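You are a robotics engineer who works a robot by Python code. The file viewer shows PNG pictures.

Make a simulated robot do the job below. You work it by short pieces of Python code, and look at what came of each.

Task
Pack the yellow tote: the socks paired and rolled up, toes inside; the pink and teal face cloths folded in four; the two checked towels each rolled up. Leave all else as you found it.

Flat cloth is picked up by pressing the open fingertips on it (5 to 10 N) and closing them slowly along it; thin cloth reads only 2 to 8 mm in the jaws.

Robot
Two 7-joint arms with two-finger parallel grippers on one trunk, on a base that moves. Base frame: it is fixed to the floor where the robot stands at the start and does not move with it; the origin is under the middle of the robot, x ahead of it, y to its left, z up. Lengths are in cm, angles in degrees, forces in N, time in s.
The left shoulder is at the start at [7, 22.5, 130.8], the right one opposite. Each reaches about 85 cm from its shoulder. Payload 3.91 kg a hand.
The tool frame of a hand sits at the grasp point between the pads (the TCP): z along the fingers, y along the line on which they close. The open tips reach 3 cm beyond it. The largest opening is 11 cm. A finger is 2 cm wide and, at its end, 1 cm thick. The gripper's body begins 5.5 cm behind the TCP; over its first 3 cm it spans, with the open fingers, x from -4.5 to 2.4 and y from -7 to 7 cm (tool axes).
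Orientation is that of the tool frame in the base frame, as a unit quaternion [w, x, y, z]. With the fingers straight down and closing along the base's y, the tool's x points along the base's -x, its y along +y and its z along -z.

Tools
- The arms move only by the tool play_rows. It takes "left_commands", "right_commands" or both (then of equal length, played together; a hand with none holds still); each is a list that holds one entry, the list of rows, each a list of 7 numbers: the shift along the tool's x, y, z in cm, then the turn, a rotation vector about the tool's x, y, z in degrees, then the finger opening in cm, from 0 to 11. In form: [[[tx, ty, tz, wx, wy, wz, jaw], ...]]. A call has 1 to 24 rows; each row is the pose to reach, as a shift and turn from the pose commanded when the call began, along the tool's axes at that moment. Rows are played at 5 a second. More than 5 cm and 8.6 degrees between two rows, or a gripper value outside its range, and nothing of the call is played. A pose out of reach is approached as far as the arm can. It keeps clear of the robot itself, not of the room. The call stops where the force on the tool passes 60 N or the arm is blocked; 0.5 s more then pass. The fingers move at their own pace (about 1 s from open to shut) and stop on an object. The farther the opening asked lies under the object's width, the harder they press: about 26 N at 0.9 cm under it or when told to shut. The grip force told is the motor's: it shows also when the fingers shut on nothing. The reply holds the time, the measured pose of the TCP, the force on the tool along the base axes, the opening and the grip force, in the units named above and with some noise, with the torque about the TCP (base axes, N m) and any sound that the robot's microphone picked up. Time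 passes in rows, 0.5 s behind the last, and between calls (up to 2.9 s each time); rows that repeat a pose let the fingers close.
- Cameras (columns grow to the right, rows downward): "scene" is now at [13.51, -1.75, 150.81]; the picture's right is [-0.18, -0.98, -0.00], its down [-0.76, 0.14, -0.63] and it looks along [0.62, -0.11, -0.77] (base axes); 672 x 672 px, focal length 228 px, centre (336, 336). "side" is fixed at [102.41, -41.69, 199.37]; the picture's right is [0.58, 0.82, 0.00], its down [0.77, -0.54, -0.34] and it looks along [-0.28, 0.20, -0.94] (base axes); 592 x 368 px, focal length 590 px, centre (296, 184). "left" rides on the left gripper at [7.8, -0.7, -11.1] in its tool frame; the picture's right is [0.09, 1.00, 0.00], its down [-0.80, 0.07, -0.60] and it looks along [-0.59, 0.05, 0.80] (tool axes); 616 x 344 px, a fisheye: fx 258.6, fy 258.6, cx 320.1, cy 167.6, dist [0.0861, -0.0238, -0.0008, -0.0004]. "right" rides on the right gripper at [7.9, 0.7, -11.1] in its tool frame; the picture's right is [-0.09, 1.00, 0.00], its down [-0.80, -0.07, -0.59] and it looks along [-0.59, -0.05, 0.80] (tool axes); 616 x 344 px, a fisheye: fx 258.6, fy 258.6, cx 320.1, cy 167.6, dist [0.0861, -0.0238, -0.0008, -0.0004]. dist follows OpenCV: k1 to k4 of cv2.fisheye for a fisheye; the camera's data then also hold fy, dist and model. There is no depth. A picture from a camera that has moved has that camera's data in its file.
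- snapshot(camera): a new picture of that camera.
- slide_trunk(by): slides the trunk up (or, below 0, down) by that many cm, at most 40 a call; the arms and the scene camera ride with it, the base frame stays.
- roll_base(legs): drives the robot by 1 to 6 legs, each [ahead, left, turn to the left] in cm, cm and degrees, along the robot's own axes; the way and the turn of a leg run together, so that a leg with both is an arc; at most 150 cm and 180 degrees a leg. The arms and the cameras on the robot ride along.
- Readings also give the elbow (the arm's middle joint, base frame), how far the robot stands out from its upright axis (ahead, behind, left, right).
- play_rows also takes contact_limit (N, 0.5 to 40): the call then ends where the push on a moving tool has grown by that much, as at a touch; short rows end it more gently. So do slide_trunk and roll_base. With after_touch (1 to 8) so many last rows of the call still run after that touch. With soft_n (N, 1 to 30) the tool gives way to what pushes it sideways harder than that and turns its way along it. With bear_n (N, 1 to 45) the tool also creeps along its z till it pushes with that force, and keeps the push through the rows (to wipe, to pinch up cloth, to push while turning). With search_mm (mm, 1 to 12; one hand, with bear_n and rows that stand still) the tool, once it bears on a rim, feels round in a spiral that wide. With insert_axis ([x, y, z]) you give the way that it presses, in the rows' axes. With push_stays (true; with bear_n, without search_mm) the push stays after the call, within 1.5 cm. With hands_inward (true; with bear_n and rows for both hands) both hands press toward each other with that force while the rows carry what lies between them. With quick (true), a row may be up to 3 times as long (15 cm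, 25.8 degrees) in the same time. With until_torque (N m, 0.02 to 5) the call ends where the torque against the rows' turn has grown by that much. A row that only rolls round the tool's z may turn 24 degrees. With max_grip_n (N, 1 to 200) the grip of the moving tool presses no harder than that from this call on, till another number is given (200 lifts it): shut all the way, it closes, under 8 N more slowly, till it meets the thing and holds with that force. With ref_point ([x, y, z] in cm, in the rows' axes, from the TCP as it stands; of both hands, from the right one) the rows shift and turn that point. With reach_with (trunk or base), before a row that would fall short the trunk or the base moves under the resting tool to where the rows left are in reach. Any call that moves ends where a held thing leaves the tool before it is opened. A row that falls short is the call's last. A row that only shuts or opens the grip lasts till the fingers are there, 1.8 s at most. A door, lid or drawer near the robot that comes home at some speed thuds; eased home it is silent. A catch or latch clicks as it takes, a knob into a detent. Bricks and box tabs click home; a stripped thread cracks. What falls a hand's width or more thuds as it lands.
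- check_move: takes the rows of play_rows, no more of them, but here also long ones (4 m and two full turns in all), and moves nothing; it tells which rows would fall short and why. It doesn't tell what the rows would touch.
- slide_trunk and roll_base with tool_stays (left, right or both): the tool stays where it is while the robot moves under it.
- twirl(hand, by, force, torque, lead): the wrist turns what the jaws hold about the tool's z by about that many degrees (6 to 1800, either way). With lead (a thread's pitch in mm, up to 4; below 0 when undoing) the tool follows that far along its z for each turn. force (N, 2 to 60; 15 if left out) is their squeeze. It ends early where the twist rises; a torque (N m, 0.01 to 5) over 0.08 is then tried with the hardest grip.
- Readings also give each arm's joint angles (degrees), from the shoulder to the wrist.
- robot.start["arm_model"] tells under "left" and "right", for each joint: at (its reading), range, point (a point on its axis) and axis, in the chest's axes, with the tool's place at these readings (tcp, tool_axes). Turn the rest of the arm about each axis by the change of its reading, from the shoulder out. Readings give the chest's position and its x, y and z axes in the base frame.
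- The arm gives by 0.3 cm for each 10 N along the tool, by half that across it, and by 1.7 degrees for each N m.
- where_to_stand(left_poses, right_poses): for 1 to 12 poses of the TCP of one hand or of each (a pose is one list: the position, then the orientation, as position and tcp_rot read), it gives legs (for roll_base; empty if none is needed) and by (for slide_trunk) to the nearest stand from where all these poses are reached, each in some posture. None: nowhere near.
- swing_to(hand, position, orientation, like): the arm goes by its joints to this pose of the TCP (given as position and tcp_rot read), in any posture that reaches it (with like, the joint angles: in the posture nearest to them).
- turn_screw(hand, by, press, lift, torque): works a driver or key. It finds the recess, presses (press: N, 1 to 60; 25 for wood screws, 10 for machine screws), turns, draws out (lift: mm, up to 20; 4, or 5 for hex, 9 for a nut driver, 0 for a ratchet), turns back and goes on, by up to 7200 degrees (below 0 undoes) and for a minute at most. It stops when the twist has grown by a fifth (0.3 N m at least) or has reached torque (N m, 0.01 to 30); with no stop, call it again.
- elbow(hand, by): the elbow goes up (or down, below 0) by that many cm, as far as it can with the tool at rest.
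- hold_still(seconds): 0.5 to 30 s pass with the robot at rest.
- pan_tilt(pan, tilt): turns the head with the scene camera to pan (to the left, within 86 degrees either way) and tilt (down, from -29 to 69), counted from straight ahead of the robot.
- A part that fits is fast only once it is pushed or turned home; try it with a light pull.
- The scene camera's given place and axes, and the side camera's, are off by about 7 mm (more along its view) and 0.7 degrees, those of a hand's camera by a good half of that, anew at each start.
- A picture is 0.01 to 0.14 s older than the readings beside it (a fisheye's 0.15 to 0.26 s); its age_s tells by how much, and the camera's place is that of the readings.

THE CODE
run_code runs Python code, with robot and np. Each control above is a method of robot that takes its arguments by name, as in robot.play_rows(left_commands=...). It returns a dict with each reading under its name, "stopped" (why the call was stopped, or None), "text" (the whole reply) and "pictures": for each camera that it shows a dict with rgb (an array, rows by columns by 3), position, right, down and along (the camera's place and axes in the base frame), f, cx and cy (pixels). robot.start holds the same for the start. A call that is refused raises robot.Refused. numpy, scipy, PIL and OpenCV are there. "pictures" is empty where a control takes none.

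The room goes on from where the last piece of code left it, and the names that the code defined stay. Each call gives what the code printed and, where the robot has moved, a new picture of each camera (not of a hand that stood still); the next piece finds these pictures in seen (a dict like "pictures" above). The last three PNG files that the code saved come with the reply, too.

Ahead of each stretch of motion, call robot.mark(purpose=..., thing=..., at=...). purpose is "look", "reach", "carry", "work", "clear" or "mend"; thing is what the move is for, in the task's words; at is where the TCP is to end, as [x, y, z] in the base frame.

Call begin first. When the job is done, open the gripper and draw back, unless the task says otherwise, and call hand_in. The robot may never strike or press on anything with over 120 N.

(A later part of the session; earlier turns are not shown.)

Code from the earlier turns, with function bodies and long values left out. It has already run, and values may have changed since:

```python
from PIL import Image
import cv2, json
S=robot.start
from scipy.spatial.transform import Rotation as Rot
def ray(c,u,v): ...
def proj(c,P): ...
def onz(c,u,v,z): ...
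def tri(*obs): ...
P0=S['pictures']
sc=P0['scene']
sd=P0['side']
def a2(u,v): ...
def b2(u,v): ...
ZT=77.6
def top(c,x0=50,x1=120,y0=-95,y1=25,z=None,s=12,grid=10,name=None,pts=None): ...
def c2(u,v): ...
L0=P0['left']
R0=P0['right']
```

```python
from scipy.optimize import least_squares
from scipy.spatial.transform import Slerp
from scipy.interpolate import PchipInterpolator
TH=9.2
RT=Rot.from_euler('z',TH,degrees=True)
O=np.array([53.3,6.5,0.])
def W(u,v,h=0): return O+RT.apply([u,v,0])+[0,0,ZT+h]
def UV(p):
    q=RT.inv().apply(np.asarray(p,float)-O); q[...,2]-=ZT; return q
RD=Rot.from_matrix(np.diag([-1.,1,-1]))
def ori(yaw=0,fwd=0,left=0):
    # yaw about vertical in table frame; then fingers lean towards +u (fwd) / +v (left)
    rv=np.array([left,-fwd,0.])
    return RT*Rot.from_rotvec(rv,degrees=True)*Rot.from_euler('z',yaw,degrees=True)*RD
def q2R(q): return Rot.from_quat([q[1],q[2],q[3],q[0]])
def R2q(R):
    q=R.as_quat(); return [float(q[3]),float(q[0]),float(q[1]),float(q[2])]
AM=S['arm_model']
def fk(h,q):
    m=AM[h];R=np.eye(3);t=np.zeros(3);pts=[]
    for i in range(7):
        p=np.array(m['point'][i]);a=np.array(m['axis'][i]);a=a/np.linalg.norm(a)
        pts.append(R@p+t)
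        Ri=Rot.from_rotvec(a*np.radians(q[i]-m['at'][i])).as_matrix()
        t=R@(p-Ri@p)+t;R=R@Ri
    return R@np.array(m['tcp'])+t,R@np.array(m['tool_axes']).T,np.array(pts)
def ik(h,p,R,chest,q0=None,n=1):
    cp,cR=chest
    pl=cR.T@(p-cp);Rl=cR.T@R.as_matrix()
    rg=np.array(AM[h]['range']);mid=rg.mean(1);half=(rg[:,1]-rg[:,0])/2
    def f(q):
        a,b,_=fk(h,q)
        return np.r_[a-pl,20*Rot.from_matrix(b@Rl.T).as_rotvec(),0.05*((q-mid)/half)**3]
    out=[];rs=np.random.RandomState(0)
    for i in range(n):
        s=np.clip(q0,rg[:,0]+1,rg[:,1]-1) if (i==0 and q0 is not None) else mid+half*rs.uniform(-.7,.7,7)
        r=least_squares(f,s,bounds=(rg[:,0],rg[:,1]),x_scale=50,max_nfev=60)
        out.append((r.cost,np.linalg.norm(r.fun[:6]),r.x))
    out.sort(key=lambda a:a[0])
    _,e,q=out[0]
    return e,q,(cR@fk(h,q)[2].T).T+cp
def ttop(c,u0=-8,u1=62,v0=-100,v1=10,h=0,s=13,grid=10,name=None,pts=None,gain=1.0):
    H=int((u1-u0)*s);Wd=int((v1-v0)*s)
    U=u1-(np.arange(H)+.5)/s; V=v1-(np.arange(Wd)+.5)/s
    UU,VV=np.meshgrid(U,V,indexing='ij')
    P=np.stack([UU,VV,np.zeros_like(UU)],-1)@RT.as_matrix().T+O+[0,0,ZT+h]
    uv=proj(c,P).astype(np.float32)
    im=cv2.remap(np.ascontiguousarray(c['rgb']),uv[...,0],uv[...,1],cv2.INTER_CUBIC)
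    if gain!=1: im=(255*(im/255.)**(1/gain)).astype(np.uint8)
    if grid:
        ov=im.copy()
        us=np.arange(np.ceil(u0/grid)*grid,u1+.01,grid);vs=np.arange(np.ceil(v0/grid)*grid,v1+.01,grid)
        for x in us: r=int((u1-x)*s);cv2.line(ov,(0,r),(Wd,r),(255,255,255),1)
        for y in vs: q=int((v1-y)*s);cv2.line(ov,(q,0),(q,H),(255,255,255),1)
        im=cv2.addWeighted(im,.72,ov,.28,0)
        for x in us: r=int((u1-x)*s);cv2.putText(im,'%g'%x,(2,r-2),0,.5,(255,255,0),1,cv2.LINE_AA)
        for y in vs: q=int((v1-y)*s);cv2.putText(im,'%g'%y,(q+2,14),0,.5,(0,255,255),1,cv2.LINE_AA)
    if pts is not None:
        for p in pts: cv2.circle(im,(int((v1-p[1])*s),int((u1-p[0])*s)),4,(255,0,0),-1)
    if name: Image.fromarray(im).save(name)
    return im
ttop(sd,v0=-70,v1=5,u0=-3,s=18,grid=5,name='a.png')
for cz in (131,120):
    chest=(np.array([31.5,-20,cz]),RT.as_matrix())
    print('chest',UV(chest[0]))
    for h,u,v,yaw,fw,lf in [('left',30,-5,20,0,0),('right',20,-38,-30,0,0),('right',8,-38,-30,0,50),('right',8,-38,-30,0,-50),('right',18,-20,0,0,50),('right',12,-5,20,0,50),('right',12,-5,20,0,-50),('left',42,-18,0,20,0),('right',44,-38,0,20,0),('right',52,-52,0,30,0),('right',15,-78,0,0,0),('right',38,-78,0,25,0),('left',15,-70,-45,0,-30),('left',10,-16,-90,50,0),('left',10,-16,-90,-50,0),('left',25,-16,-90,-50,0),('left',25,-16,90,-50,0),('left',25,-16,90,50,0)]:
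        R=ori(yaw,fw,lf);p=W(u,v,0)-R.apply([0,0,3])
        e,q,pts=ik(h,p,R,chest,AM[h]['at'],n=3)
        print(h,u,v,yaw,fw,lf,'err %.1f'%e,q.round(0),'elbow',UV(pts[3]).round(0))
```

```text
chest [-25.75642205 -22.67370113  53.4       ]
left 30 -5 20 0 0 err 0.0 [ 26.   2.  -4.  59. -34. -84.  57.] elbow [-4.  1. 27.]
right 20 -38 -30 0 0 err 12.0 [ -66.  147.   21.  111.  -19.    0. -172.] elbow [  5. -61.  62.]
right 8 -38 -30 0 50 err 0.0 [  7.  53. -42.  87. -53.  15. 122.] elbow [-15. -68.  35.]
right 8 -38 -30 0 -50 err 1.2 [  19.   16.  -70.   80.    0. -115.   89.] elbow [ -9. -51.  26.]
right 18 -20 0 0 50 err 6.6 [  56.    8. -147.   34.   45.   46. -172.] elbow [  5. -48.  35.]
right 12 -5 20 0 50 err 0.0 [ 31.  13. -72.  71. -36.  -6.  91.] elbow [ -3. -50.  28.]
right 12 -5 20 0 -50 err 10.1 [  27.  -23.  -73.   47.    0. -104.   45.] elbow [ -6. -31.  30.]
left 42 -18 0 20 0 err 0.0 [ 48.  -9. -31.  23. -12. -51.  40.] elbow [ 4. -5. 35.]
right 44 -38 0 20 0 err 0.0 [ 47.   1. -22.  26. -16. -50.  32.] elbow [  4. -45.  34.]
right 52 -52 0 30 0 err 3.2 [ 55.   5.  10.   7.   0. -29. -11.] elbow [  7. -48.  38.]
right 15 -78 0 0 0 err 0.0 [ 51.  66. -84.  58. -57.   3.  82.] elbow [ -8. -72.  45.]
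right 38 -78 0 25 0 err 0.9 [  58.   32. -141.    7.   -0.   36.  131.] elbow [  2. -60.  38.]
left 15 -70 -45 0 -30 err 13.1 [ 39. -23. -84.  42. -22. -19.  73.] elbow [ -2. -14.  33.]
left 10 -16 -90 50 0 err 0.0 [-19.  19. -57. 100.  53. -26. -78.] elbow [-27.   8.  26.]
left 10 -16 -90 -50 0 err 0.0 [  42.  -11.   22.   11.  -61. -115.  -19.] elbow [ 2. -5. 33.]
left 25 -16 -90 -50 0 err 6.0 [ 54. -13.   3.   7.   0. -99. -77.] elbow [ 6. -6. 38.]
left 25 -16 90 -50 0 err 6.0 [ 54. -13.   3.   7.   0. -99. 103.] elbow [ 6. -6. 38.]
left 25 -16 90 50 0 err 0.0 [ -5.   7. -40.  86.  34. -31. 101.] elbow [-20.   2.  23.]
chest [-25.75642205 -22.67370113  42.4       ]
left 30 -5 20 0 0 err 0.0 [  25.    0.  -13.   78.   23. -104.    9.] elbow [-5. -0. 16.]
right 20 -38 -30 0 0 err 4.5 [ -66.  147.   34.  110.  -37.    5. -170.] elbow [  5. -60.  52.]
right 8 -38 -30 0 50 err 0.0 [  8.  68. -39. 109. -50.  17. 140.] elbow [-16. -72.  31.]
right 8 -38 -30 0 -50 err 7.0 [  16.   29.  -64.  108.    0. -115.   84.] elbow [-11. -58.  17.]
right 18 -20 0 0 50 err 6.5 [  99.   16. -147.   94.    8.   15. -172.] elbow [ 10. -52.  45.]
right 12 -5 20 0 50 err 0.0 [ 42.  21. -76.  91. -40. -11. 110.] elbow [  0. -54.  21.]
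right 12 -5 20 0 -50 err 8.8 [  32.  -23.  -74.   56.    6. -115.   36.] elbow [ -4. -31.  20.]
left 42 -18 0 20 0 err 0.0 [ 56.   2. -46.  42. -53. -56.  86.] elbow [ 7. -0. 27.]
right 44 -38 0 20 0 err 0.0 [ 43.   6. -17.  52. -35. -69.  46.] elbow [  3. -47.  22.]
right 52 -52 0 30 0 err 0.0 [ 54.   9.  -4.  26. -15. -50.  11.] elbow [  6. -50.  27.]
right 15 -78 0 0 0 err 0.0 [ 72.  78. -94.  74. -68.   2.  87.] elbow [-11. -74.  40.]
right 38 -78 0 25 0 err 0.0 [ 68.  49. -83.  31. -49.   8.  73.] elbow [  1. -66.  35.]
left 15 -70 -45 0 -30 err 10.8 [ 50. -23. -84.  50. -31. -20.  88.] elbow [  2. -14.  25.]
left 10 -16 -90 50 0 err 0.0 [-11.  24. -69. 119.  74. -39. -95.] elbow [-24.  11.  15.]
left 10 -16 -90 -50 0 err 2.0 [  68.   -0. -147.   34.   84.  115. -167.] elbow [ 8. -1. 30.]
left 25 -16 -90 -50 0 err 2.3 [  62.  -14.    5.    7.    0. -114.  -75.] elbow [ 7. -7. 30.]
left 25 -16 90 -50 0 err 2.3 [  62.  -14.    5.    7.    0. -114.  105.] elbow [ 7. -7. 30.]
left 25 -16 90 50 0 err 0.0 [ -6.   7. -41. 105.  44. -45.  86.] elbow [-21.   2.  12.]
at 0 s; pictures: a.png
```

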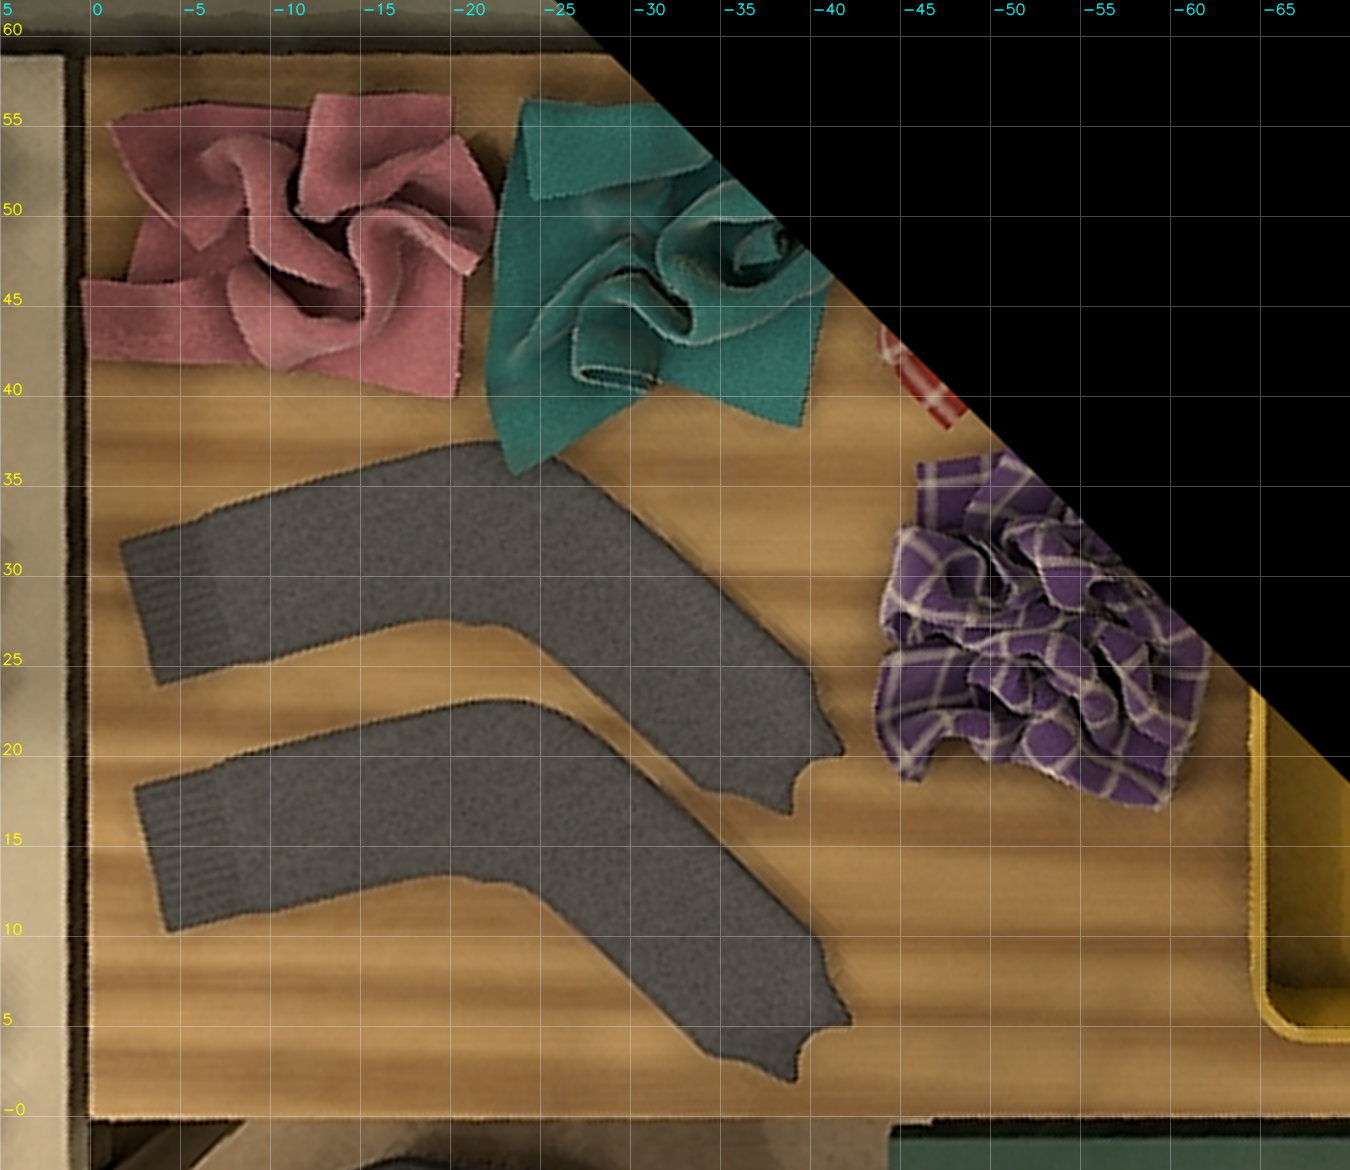

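```python
for n,p,z in [('stool foot',(255,262),0),('stool seat',(130,45),45),('base vtx',(500,335),25),('base vtx',(625,332),25),('base vtx',(372,215),25),('base low',(520,382),3),('base low',(610,380),3),('base low',(420,335),3)]:
    q=onz(sd,*b2(*p),z);print(n,q.round(1),np.hypot(*q[:2]).round(1))
print(tri((sc,*c2(485,652)),(sd,*b2(500,338))),tri((sc,*c2(368,675)),(sd,*b2(628,335))))
Image.fromarray(sd['rgb']).crop((0,0,330,190)).resize((1485,855),Image.LANCZOS).save('a.png')
```

```text
stool foot [-25.2 -41.2   0. ] 48.3
stool seat [-31.9 -39.3  45. ] 50.6
base vtx [ 18.5 -20.5  25. ] 27.6
base vtx [27.6 -7.  25. ] 28.5
base vtx [ -6.3 -25.1  25. ] 25.9
base low [ 16.  -19.4   3. ] 25.1
base low [23.2 -8.7  3. ] 24.8
base low [  1.2 -27.4   3. ] 27.4
(array([ 21.65, -13.3 ,  26.37]), [7.87, 7.87]) (array([23.64,  2.26, 11.33]), [6.56, 6.56])
at 0 s; pictures: a.png
```

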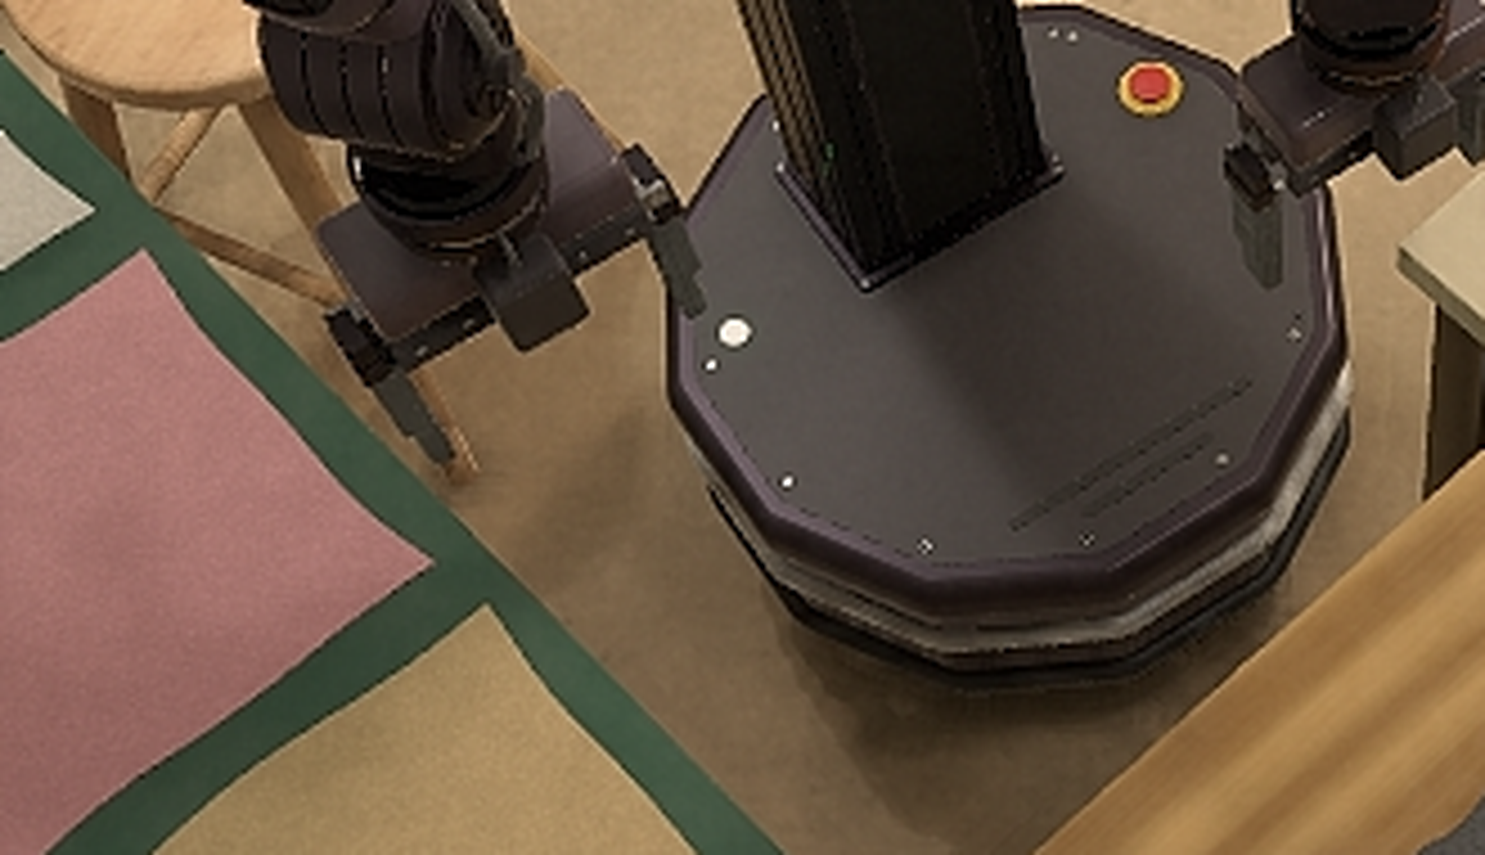

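```python
LAST=dict(S)
def rep(r,hands=('left','right')):
    global LAST
    LAST={**LAST,**r}
    s='t=%.1f stopped=%s'%(r.get('time_s',-1),r.get('stopped'))
    for h in hands:
        R=q2R(LAST[h+'_tcp_rot']);tip=UV(np.array(LAST[h+'_position'])+R.apply([0,0,3]))
        s+='\n %s tip %s gap %.2f F %s q %s elb %s'%(h,tip.round(2),LAST[h+'_finger_gap'],LAST[h+'_force'],np.round(LAST[h+'_joint angles']).astype(int),UV(LAST[h+'_elbow']).round(0))
    print(s)
    extra=[l for l in r['text'].split('\n') if not l.startswith(('time_s','left_','right_','trunk travel','robot x','stands out','chest','head pan'))]
    if extra: print(' >>',' | '.join(extra))
    return r
a=Rot.from_euler('z',-4.45,degrees=True).apply([30.6,-20.45,0])
robot.mark(purpose='reach',thing='the socks',at=[74,-12,92.5])
r=rep(robot.roll_base(legs=[[float(a[0]),float(a[1]),9.5]]))
print(r['text'])
```

```text
t=3.0 stopped=None
 left tip [ 17.59 -21.1   11.92] gap 10.99 F [0.6, 0.2, -0.1] q [  10   -6  -29   98   -1 -109   30] elb [-13.  -4.  24.]
 right tip [ 10.41 -57.69  23.02] gap 10.99 F [0.1, -0.7, -0.7] q [-30 111  19 123 -70   8 134] elb [-12. -73.  62.]
time_s: 3.0
left_position: [74.04, -11.52, 92.52]
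left_tcp_rot: [0.0, -0.084, 0.996, 0.0]
left_force: [0.6, 0.2, -0.1]
left_torque: [0.06, -0.13, -0.01]
left_finger_gap: 10.99
left_grip_force: 0.1
left_joint angles: [9.8, -5.9, -28.7, 97.6, -1.1, -108.8, 30.5]
left_elbow: [41.0, 0.5, 101.8]
right_position: [72.81, -48.79, 103.62]
right_tcp_rot: [-0.002, -0.082, 0.997, 0.001]
right_force: [0.1, -0.7, -0.7]
right_torque: [0.28, 0.04, 0.12]
right_finger_gap: 10.99
right_grip_force: 0.1
right_joint angles: [-29.7, 110.9, 18.9, 123.4, -69.7, 8.3, 133.6]
right_elbow: [52.7, -67.3, 139.7]
trunk travel left (down, up): [-80.3, 13.7]
robot x, y, heading: [30.31, -20.33, 9.2]
stands out: [50.0, 26.0, 28.0, 58.0]
chest position: [30.92, -20.19, 130.83]
chest axes: [[0.9865, 0.1636, -0.0033], [-0.1636, 0.9865, 0.0021], [0.0036, -0.0015, 1.0]]
head pan, tilt: [-10.4, 50.4]
at 3 s; pictures: scene, right, left, side
```

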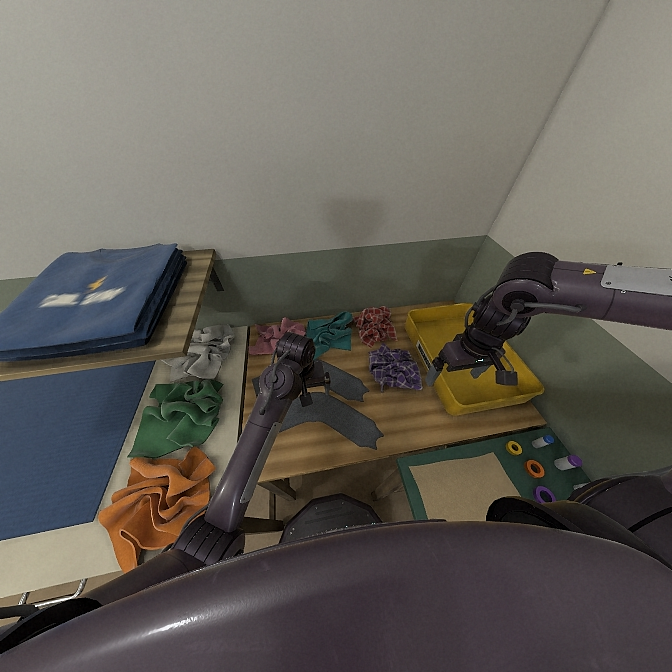

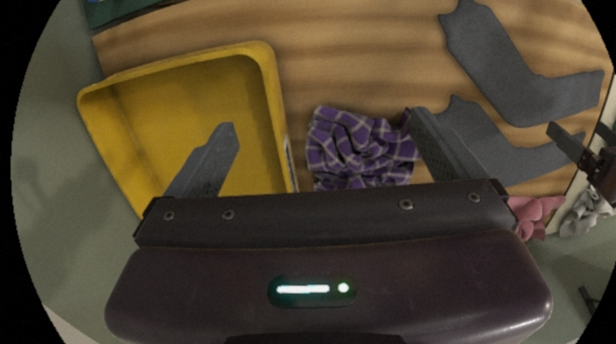

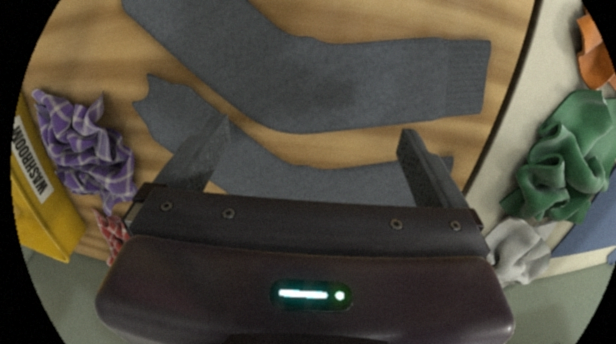

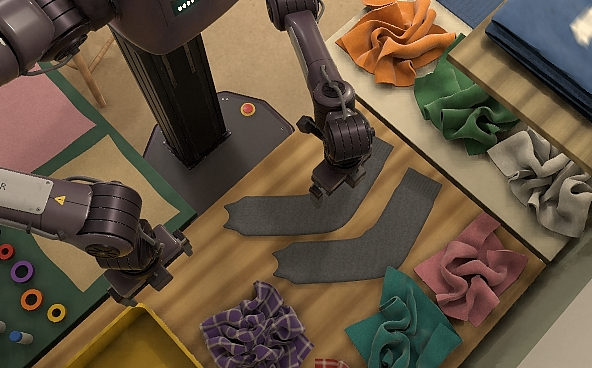

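```python
P1=dict(seen)
a=ttop(P1['left'],u0=-3,u1=42,v0=-70,v1=5,s=14,grid=5)
b=ttop(P1['right'],u0=-3,u1=42,v0=-70,v1=5,s=14,grid=5)
Image.fromarray(np.vstack([a,b])).save('a.png')
ttop(P1['scene'],name='b.png',gain=1.3)
```

```text
at 3 s; pictures: a.png, b.png
```

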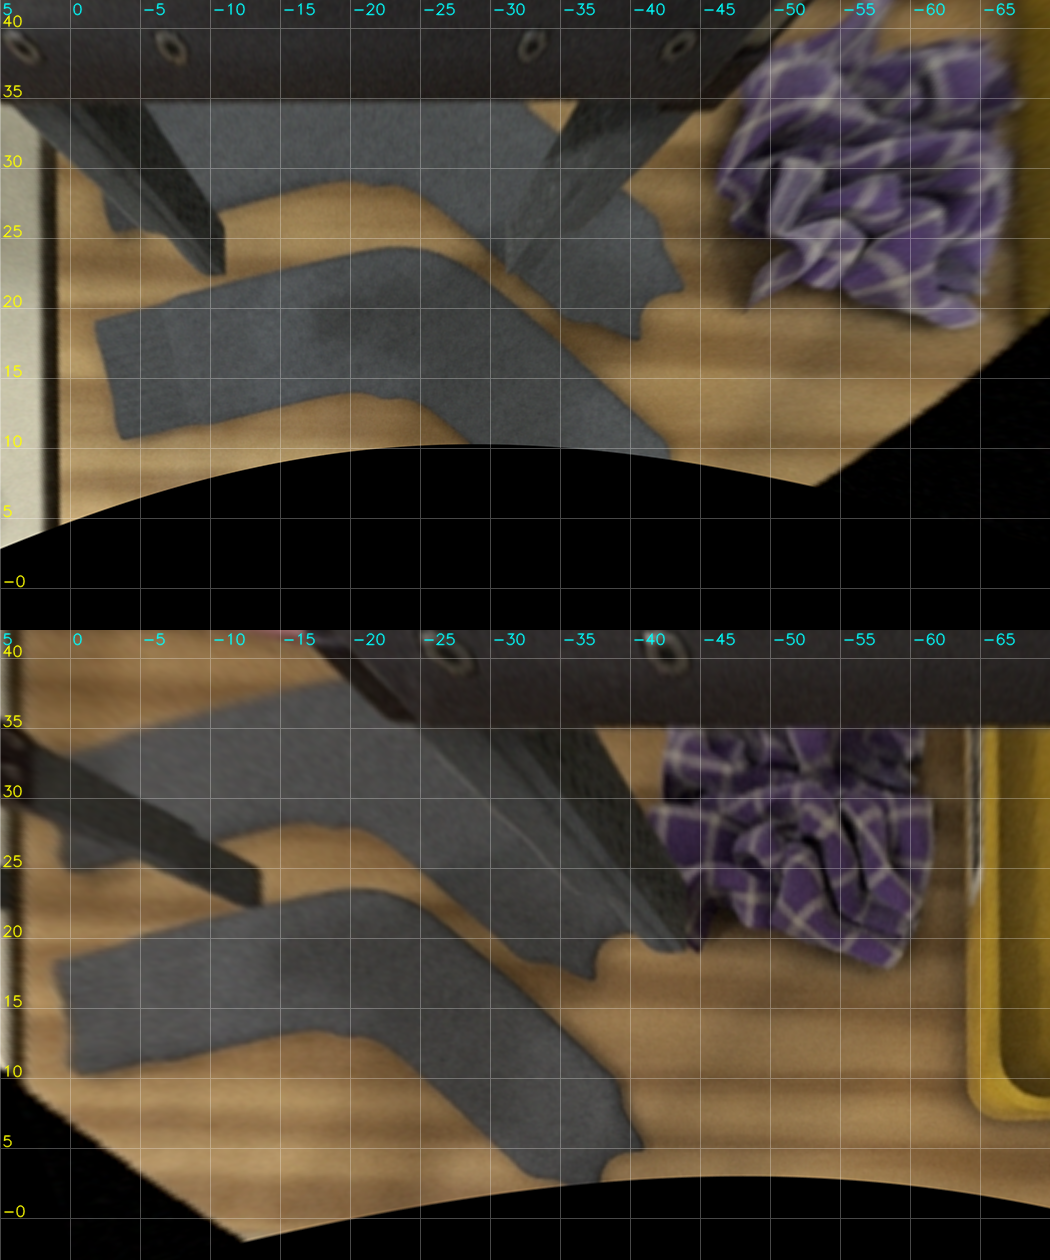

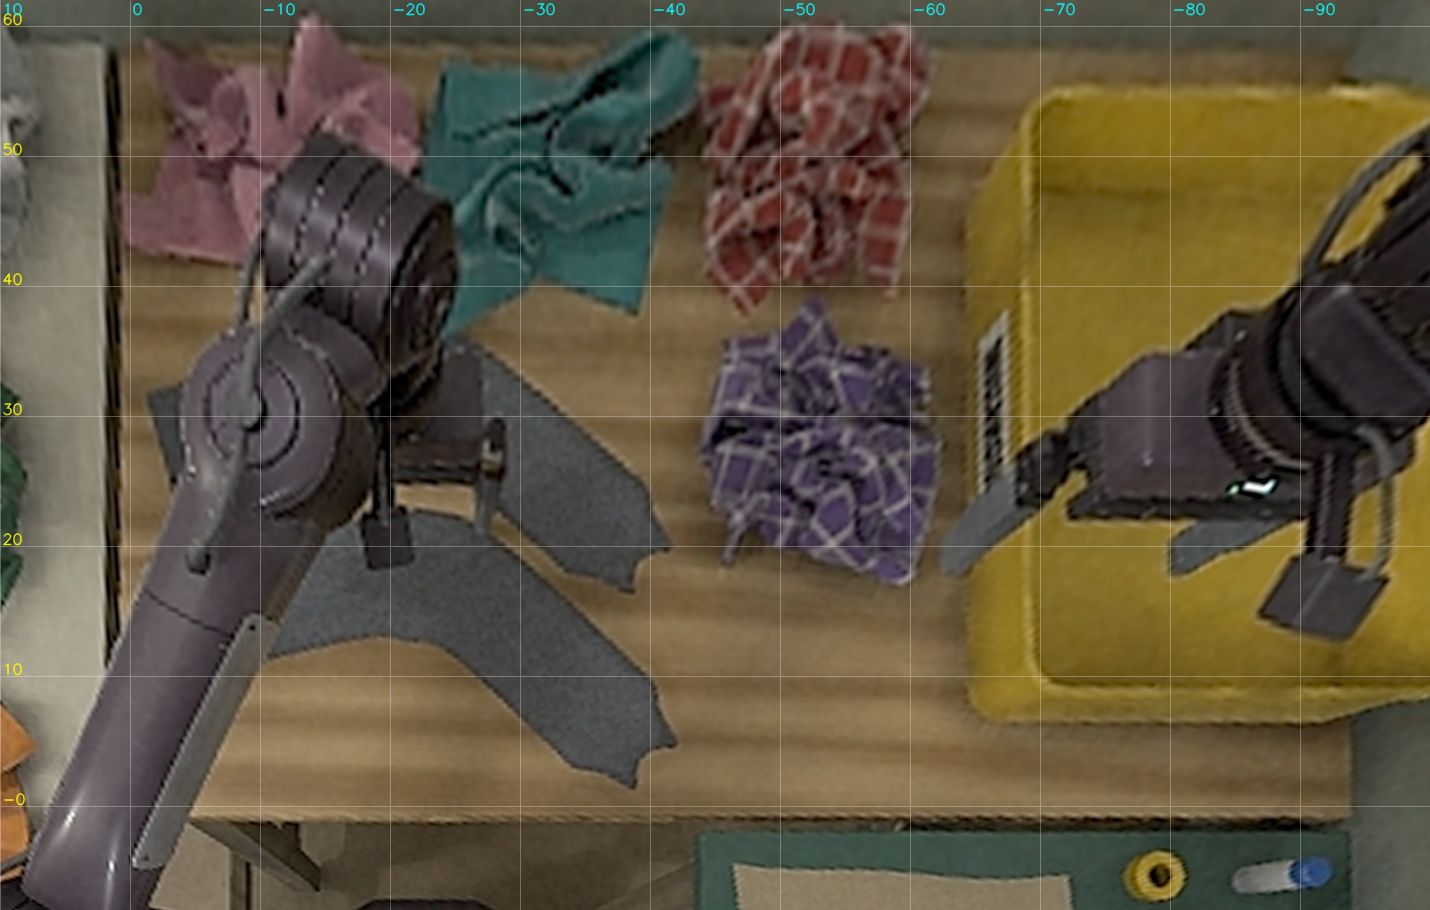

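```python
def ob(c,u,v,h=0):
    p=proj(c,W(u,v,h));return (c,p[0],p[1])
def triuv(*obs):
    p,e=tri(*obs);return UV(p).round(2),e
Lc,Rc=P1['left'],P1['right']
for n,l,r_,s_ in [('cuff1far',(19.1,-1.8),(18.3,1.2),(18.25,-2.45)),('cuff1near',(10.6,-3.6),(10.3,-.2),(10.15,-4.2)),('toe2near',(17.7,-40.6),(17,-37.5),(16.7,-39)),('ankle1',(14,-20.2),(13.3,-17.5),(13.4,-19.8))]:
    print(n,triuv(ob(Lc,*l),ob(Rc,*r_)),triuv(ob(Lc,*l),ob(sd,*s_)),triuv(ob(Rc,*r_),ob(sd,*s_)))
```

```text
cuff1far (array([17.13, -4.97,  4.05]), [0.5, 0.5]) (array([18.53, -3.11,  1.65]), [0.04, 0.04]) (array([17.94, -2.89,  2.11]), [0.78, 0.78])
cuff1near (array([10.01, -6.02,  3.67]), [0.5, 0.5]) (array([10.57, -4.92,  1.83]), [0.04, 0.04]) (array([10.23, -5.02,  2.76]), [0.64, 0.64])
toe2near (array([ 16.52, -38.73,   2.42]), [0.43, 0.43]) (array([ 17.1 , -39.24,   1.92]), [0.03, 0.03]) (array([ 16.68, -38.75,   1.45]), [0.52, 0.52])
ankle1 (array([ 13.06, -20.3 ,   2.64]), [0.51, 0.51]) (array([ 13.75, -20.28,   1.63]), [0.02, 0.02]) (array([ 13.24, -19.9 ,   1.73]), [0.64, 0.64])
at 3 s; pictures: none, as the robot has not moved
```

```python
def cur(h):
    return np.array(LAST[h+'_position'],float),q2R(LAST[h+'_tcp_rot'])
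def tipuv(h):
    p,R=cur(h);return UV(p+R.apply([0,0,3]))
JAW={'left':11.,'right':11.}
def dense(h,keys,kn,tt,back=3.):
    # keys: (uvh of the finger tips, R or None, jaw or None)
    p0,R0=cur(h)
    P=[p0+R0.apply([0,0,back])];Rs=[R0];J=[JAW[h]]
    for k in keys:
        P.append(P[-1] if k[0] is None else W(*k[0]));Rs.append(Rs[-1] if k[1] is None else k[1]);J.append(J[-1] if (len(k)<3 or k[2] is None) else k[2])
    pp=PchipInterpolator(kn,np.array(P))(tt)
    ang=np.r_[0,np.cumsum([(Rs[i].inv()*Rs[i+1]).magnitude()+1e-6 for i in range(len(Rs)-1)])]
    RR=Slerp(ang,Rot.concatenate(Rs))(np.clip(PchipInterpolator(kn,ang)(tt),0,ang[-1]))
    jj=np.interp(tt,kn,J)
    return pp-RR.apply([0,0,back]),RR,jj
def plan(L=None,R=None,v=3.6,w=7.5,dj=2.2,ease=True,hold=0):
    K={h:k for h,k in (('left',L),('right',R)) if k}
    n=len(next(iter(K.values())))
    assert all(len(k)==n for k in K.values())
    seg=np.zeros(n)
    for h,k in K.items():
        p,Rr,j=dense(h,k,np.arange(n+1.),np.arange(n+1.))
        seg=np.maximum(seg,np.maximum.reduce([np.linalg.norm(np.diff(p,axis=0),axis=1)/v,np.degrees((Rr[:-1].inv()*Rr[1:]).magnitude())/w,np.abs(np.diff(j))/dj]))
    kn=np.r_[0,np.cumsum(np.maximum(seg,.3))];tt=np.linspace(0,kn[-1],600)
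    D={h:dense(h,k,kn,tt) for h,k in K.items()}
    ds=np.full(599,1e-5)
    for h,(p,Rr,j) in D.items():
        ds=np.maximum.reduce([ds,np.linalg.norm(np.diff(p,axis=0),axis=1)/v,np.degrees((Rr[:-1].inv()*Rr[1:]).magnitude())/w,np.abs(np.diff(j))/dj])
    s=np.r_[0,np.cumsum(ds)]
    m=max(1,int(np.ceil(s[-1]+(1.0 if ease and s[-1]>1.5 else 0))))
    wt=np.ones(m)
    if ease and m>2: wt[0]=.55;wt[-1]=.45
    ts=np.interp(np.cumsum(wt)/wt.sum()*s[-1],s,tt)
    ts=np.r_[ts,[ts[-1]]*hold]
    return {h:dense(h,k,kn,ts) for h,k in K.items()}
def torows(h,p,Rr,j):
    p0,R0=cur(h)
    t=R0.inv().apply(p-p0);wv=(R0.inv()*Rr).as_rotvec(degrees=True)
    return np.c_[t,wv,np.clip(j,0,11)].round(3).tolist()
def chk(L=None,R=None,**k):
    D=plan(L,R,**k);n=len(next(iter(D.values()))[2])
    idx=np.unique(np.linspace(0,n-1,min(n,24)).round().astype(int))
    r=robot.check_move(**{h+'_commands':[torows(h,d[0][idx],d[1][idx],d[2][idx])] for h,d in D.items()})
    print(n,'rows:',r['text']);return r
def go(L=None,R=None,v=3.6,w=7.5,dj=2.2,ease=True,hold=0,quiet=False,**kw):
    D=plan(L,R,v,w,dj,ease,hold);n=len(next(iter(D.values()))[2])
    parts=np.array_split(np.arange(n),int(np.ceil(n/24)))
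    for idx in parts:
        r=robot.play_rows(**{h+'_commands':[torows(h,d[0][idx],d[1][idx],d[2][idx])] for h,d in D.items()},**kw)
        for h,d in D.items(): JAW[h]=float(d[2][idx][-1])
        if quiet and not r['stopped']: LAST.update(r)
        else: rep(r,tuple(D))
        if r['stopped']: break
    return r
def mark(purpose,thing,uvh): robot.mark(purpose=purpose,thing=thing,at=[float(x) for x in (W(*uvh)+[0,0,3]).round(1)])
print('shelf',triuv((sc,255,272),(sd,*b2(1122,135)),(P1['scene'],185,352)))
Lk=[((29.4,-7.3,5.5),ori(14.5),3.6)];Rk=[((22.0,-36.3,5.5),ori(-41),3.6)]
chk(Lk,Rk)
chk(R=[((22.0,-36.3,5.5),ori(-41),3.6),((22.0,-36.3,1),ori(-41),3.6),((7.0,-36.3,1),ori(-41),3.6)])
```

```text
shelf (array([19.51,  1.76, 34.5 ]), [0.31, 0.29, 0.14])
10 rows: right hand would fall short: row 6, 7, 8, 9, 10 (row 6: joint 1, 7 at its end (1 is at the shoulder); short by 3.0 cm and 4.0 degrees; another posture of the arm reaches the last pose; with reach_with the robot looks for a place from which the rows are in reach)
16 rows: right hand would fall short: row 5, 6, 7, 8, 9, 10, 11, 12, 13, 14, 15, 16 (row 5: joint 1, 7 at its end (1 is at the shoulder); short by 1.8 cm and 3.0 degrees; another posture of the arm reaches the last pose; with reach_with the robot looks for a place from which the rows are in reach)
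at 3 s; pictures: scene, side
```

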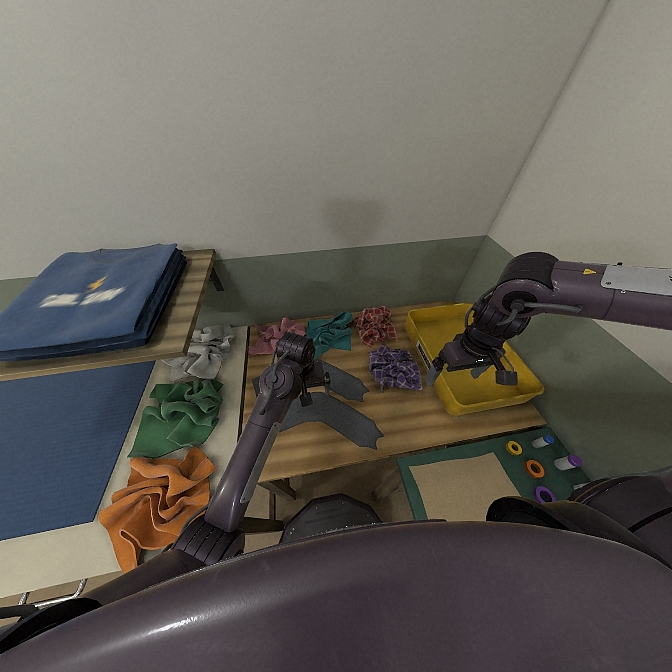

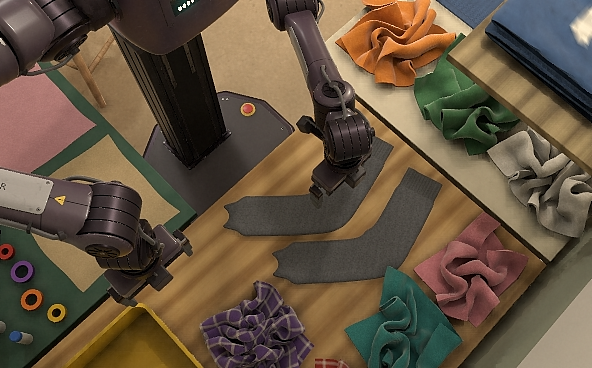

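```python
def chest(dz=0):
    return np.array(LAST['chest position'])+[0,0,dz],np.array(LAST['chest axes']).T
def fkj(h,q):
    m=AM[h];R=np.eye(3);t=np.zeros(3);pts=[];ax=[]
    for i in range(7):
        p=np.array(m['point'][i]);a=np.array(m['axis'][i]);a=a/np.linalg.norm(a)
        pts.append(R@p+t);ax.append(R@a)
        th=np.radians(q[i]-m['at'][i]);Kx=np.array([[0,-a[2],a[1]],[a[2],0,-a[0]],[-a[1],a[0],0]])
        Ri=np.eye(3)+np.sin(th)*Kx+(1-np.cos(th))*Kx@Kx
        t=R@(p-Ri@p)+t;R=R@Ri
    P=R@np.array(m['tcp'])+t;pts=np.array(pts);ax=np.array(ax)
    return P,R@np.array(m['tool_axes']).T,pts,np.vstack([np.cross(ax,P-pts).T,20*ax.T])*np.pi/180
def sols(h,uvh,R,dz=0,n=40,back=3):
    cp,cR=chest(dz);p=W(*uvh)-R.apply([0,0,back])
    pl=cR.T@(p-cp);Rl=cR.T@R.as_matrix()
    rg=np.array(AM[h]['range']);mid=rg.mean(1);half=(rg[:,1]-rg[:,0])/2
    rs=np.random.RandomState(1);out=[]
    for i in range(n):
        q=mid+half*rs.uniform(-.9,.9,7)
        for it in range(60):
            a,b,pts,J=fkj(h,q);e=np.r_[pl-a,20*Rot.from_matrix(Rl@b.T).as_rotvec()]
            if np.linalg.norm(e)<.03: break
            d=J.T@np.linalg.solve(J@J.T+1e-3*np.eye(6),e);d*=min(1,25/np.abs(d).max())
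            q=np.clip(q+d,rg[:,0],rg[:,1])
        else: continue
        out.append((np.minimum(q-rg[:,0],rg[:,1]-q).min(),q,UV((cR@pts.T).T+cp)))
    out.sort(key=lambda a:-a[0]);return out
def lean(yaw,a,b=0):
    # closing line at 'yaw'; fingers lean by a toward tool +y, by b toward tool -x
    return ori(yaw)*Rot.from_euler('x',-a,degrees=True)*Rot.from_euler('y',-b,degrees=True)
print(RT.inv().apply(lean(0,30).apply([0,0,1])),RT.inv().apply(lean(0,0,30).apply([0,0,1])))
for m,q,pts in sols('right',(22,-36.3,2),ori(-41))[:30:2]: print(round(m),q.round(0),pts[3].round(0))
for h,uv,yaw in [('right',(8,-37),-41),('left',(8,-37),-41),('right',(16,-26),-20),('left',(16,-26),-20),('right',(16,-15),14),('left',(16,-15),14),('right',(12,-40),0),('right',(12,-40),14)]:
    for a in (55,-40,-55):
        s=sols(h,(*uv,2),lean(yaw,a),n=20)
        print(h,uv,yaw,a,[(round(m),q.round(0).astype(int).tolist(),pts[3].round(0).tolist()) for m,q,pts in s[:1]])
```

```text
[-9.70310485e-18  5.00000000e-01 -8.66025404e-01] [ 5.00000000e-01  1.38228406e-17 -8.66025404e-01]
22 [  9.  -1. -16.  84.  21. -93.  36.] [-13. -44.  24.]
21 [  9.  -2.  -8.  84. -18. -93.  67.] [-13. -44.  24.]
20 [ 10.  -3.  -5.  83. -29. -93.  76.] [-13. -43.  24.]
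5 [ 19.  -2.   0.  71. -79. -92. 120.] [ -8. -44.  26.]
2 [ 20.  -1.  -0.  70. -82. -91. 124.] [ -7. -44.  26.]
1 [ 43.  24. -55.  70. -83. -43. 161.] [  0. -56.  33.]
1 [ 20.  -7. -21.  69.  83. -91. -20.] [ -8. -41.  26.]
0 [  81.   23. -120.   78.  -55.   -2. -172.] [  8. -55.  48.]
0 [  95.   11. -147.   82.  -35.   11. -155.] [ 10. -50.  54.]
0 [ 20.  -7. -21.  69.  84. -90. -21.] [ -8. -40.  26.]
right (8, -37) -41 55 [(36, [16, 68, -86, 108, 18, 1, 131], [-16.0, -72.0, 41.0])]
right (8, -37) -41 -40 []
right (8, -37) -41 -55 []
left (8, -37) -41 55 []
left (8, -37) -41 -40 [(24, [60, 1, -101, 59, -54, 19, 105], [6.0, -1.0, 38.0])]
left (8, -37) -41 -55 [(21, [58, -2, -105, 46, -51, 41, 98], [5.0, -3.0, 37.0])]
right (16, -26) -20 55 [(52, [19, 45, -61, 92, -24, 4, 118], [-11.0, -65.0, 32.0])]
right (16, -26) -20 -40 [(2, [31, -12, -49, 47, -5, -113, 68], [-4.0, -37.0, 29.0])]
right (16, -26) -20 -55 []
left (16, -26) -20 55 []
left (16, -26) -20 -40 [(41, [62, 22, -101, 71, -43, 19, 116], [5.0, 10.0, 40.0])]
left (16, -26) -20 -55 [(44, [59, 22, -103, 61, -36, 38, 112], [4.0, 10.0, 38.0])]
right (16, -15) 14 55 [(22, [38, 16, -60, 56, -62, 11, 91], [-1.0, -52.0, 31.0])]
right (16, -15) 14 -40 []
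right (16, -15) 14 -55 []
left (16, -15) 14 55 [(2, [41, -20, -46, 20, -35, -113, 92], [-1.0, -12.0, 33.0])]
left (16, -15) 14 -40 [(44, [29, 48, -64, 94, -40, -5, 122], [-9.0, 21.0, 35.0])]
left (16, -15) 14 -55 [(54, [27, 50, -69, 88, -26, 15, 118], [-10.0, 22.0, 35.0])]
right (12, -40) 0 55 [(30, [20, 54, -52, 79, -54, 27, 93], [-12.0, -68.0, 36.0])]
right (12, -40) 0 -40 [(2, [16, 18, -54, 88, -8, -113, 54], [-11.0, -53.0, 26.0])]
right (12, -40) 0 -55 []
right (12, -40) 14 55 [(7, [30, 43, -51, 62, -77, 24, 73], [-7.0, -64.0, 34.0])]
right (12, -40) 14 -40 [(6, [14, 22, -55, 93, -24, -109, 59], [-12.0, -55.0, 26.0])]
right (12, -40) 14 -55 []
at 3 s; pictures: none, as the robot has not moved
```

```python
mark('reach','the far sock',(29.4,-7.3,5))
go(L=[((29.4,-7.3,5),ori(14.5),3.6)])
def swing(h,uvh,R,like=None):
    p=W(*uvh)-R.apply([0,0,3]);kw={} if like is None else {'like':[float(x) for x in like]}
    return rep(robot.swing_to(hand=h,position=[float(x) for x in p],orientation=R2q(R),**kw),(h,))
mark('reach','the far sock',(21,-37.5,13))
r=swing('right',(21,-37.5,13),ori(-41),[9,5,-22,100,10,-105,45])
```

```text
t=5.4 stopped=None
 left tip [29.32 -7.2   5.03] gap 3.62 F [0.3, -0.3, -0.1] q [ 22  -3  -8  72   0 -94  22] elb [-7. -2. 26.]
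 >> left joints allow a turn about the tool's z of: [40.0, -180.0]
t=7.8 stopped=stopped (right hand): the arm was blocked (forearm on something outside); the commanded pose is now the measured one
 right tip [ 18.1  -55.15  15.92] gap 10.99 F [-0.6, 0.4, -0.2] q [-24  70   4 127 -46 -41  69] elb [-22. -73.  43.]
 >> the right forearm leant on something, up to 43 N | stops so far: 1 | stopped (right hand): the arm was blocked (forearm on something outside); the commanded pose is now the measured one
at 8 s; pictures: scene, right, left, side
```

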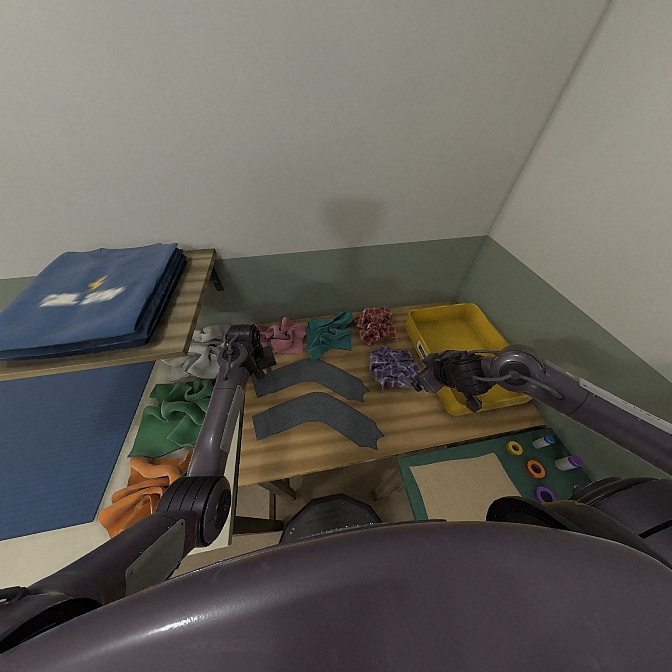

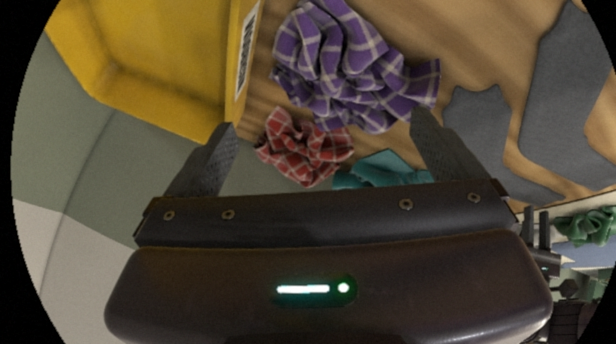

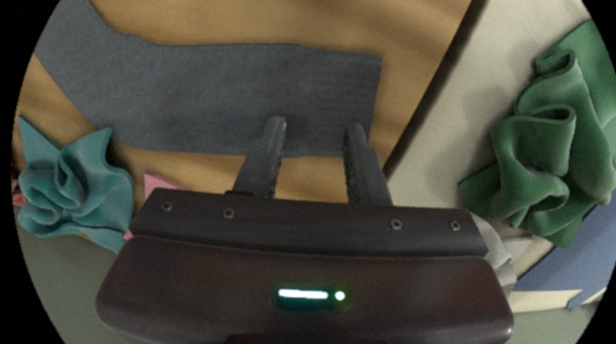

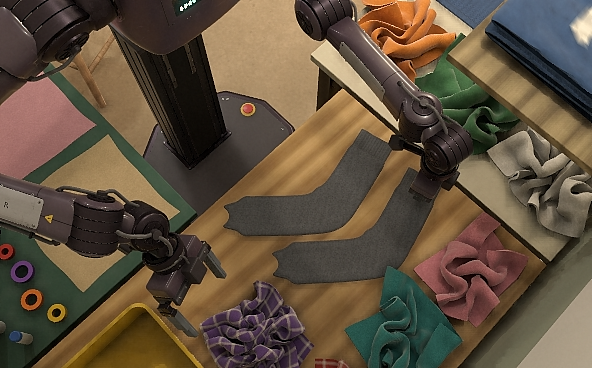

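```python
JAW['right']=11.
Image.fromarray(sc['rgb']).crop((472,230,672,430)).resize((1000,1000),Image.LANCZOS).save('a.png')
robot.mark(purpose='look',thing='what blocked the right forearm',at=LAST['right_position'])
r=rep(robot.pan_tilt(pan=-75,tilt=35))
```

```text
t=9.6 stopped=None
 left tip [29.3  -7.21  5.04] gap 3.62 F [0.4, -1.1, 0.9] q [ 22  -3  -8  72   0 -95  22] elb [-7. -2. 26.]
 right tip [ 17.99 -55.21  15.94] gap 10.99 F [-1.2, 0.1, -0.3] q [-24  70   4 127 -46 -41  69] elb [-22. -73.  43.]
 >> the right forearm leant on something, up to 6 N | stops so far: 1
at 10 s; pictures: scene, side, a.png
```

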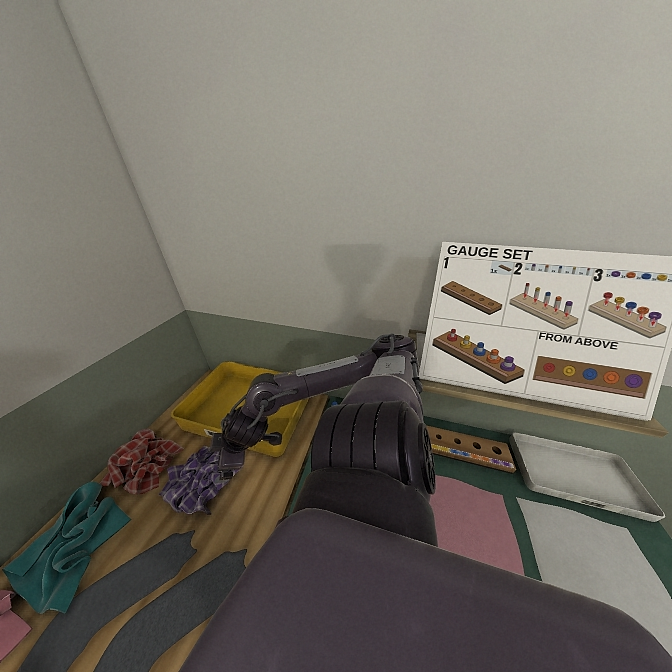

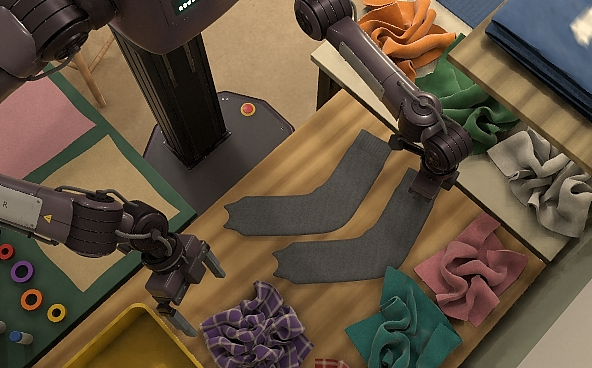

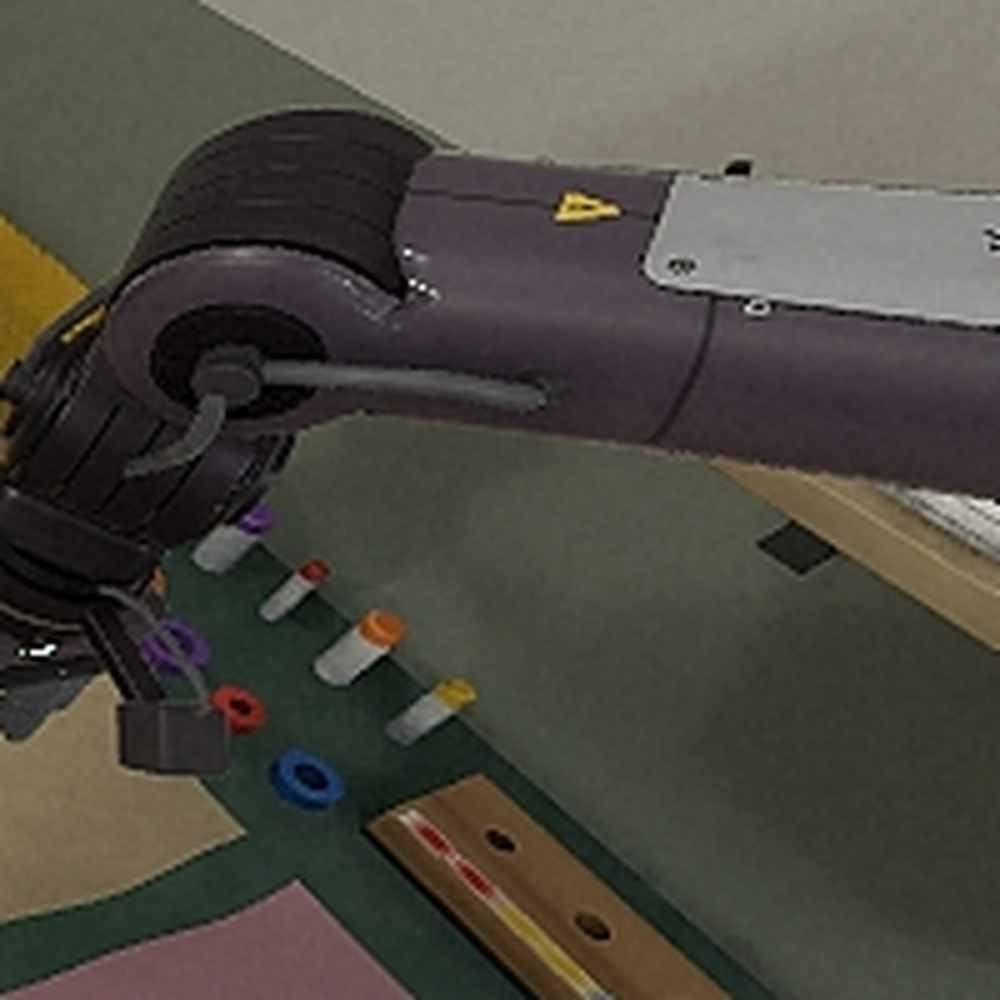

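```python
P2=dict(seen)
Image.fromarray(P2['scene']['rgb']).crop((360,230,672,460)).resize((1248,920),Image.LANCZOS).save('a.png')
def vh(c,u,v):
    o,d=ray(c,u,v);o=UV(o);d=RT.inv().apply(d);return o,d
for c,px in [(sc,(472+770/5,230+466/5)),(sc,(472+998/5,230+605/5)),(P2['scene'],(425,386)),(P2['scene'],(666,431))]:
    o,d=vh(c,*px)
    print(o.round(1),[ (o+d*(h-o[2])/d[2]).round(1).tolist() for h in (34,38,42)])
print(LAST['right_joint angles'])
cp,cR=chest()
q=np.array(LAST['right_joint angles'])
print(UV((cR@fkj('right',q)[2].T).T+cp).round(1))
```

```text
[-40.6  -1.8  73.2] [[-29.3, -77.3, 34.0], [-30.4, -69.6, 38.0], [-31.6, -61.9, 42.0]]
[-40.6  -1.8  73.2] [[-37.8, -77.6, 34.0], [-38.1, -69.9, 38.0], [-38.4, -62.2, 42.0]]
[-18.8 -31.8  75.6] [[-29.7, -74.2, 34.0], [-28.7, -70.1, 38.0], [-27.6, -66.0, 42.0]]
[-18.8 -31.8  75.6] [[-75.7, -74.4, 34.0], [-70.2, -70.3, 38.0], [-64.7, -66.2, 42.0]]
[-23.6, 70.1, 3.6, 126.6, -46.1, -40.8, 68.8]
[[-19.7 -37.9  53.2]
 [-19.7 -44.9  53.2]
 [-20.9 -53.3  50.4]
 [-21.8 -73.1  43.2]
 [  2.9 -59.1  39.7]
 [  5.5 -54.4  34.4]
 [  8.5 -54.6  29.9]]
at 10 s; pictures: a.png
```

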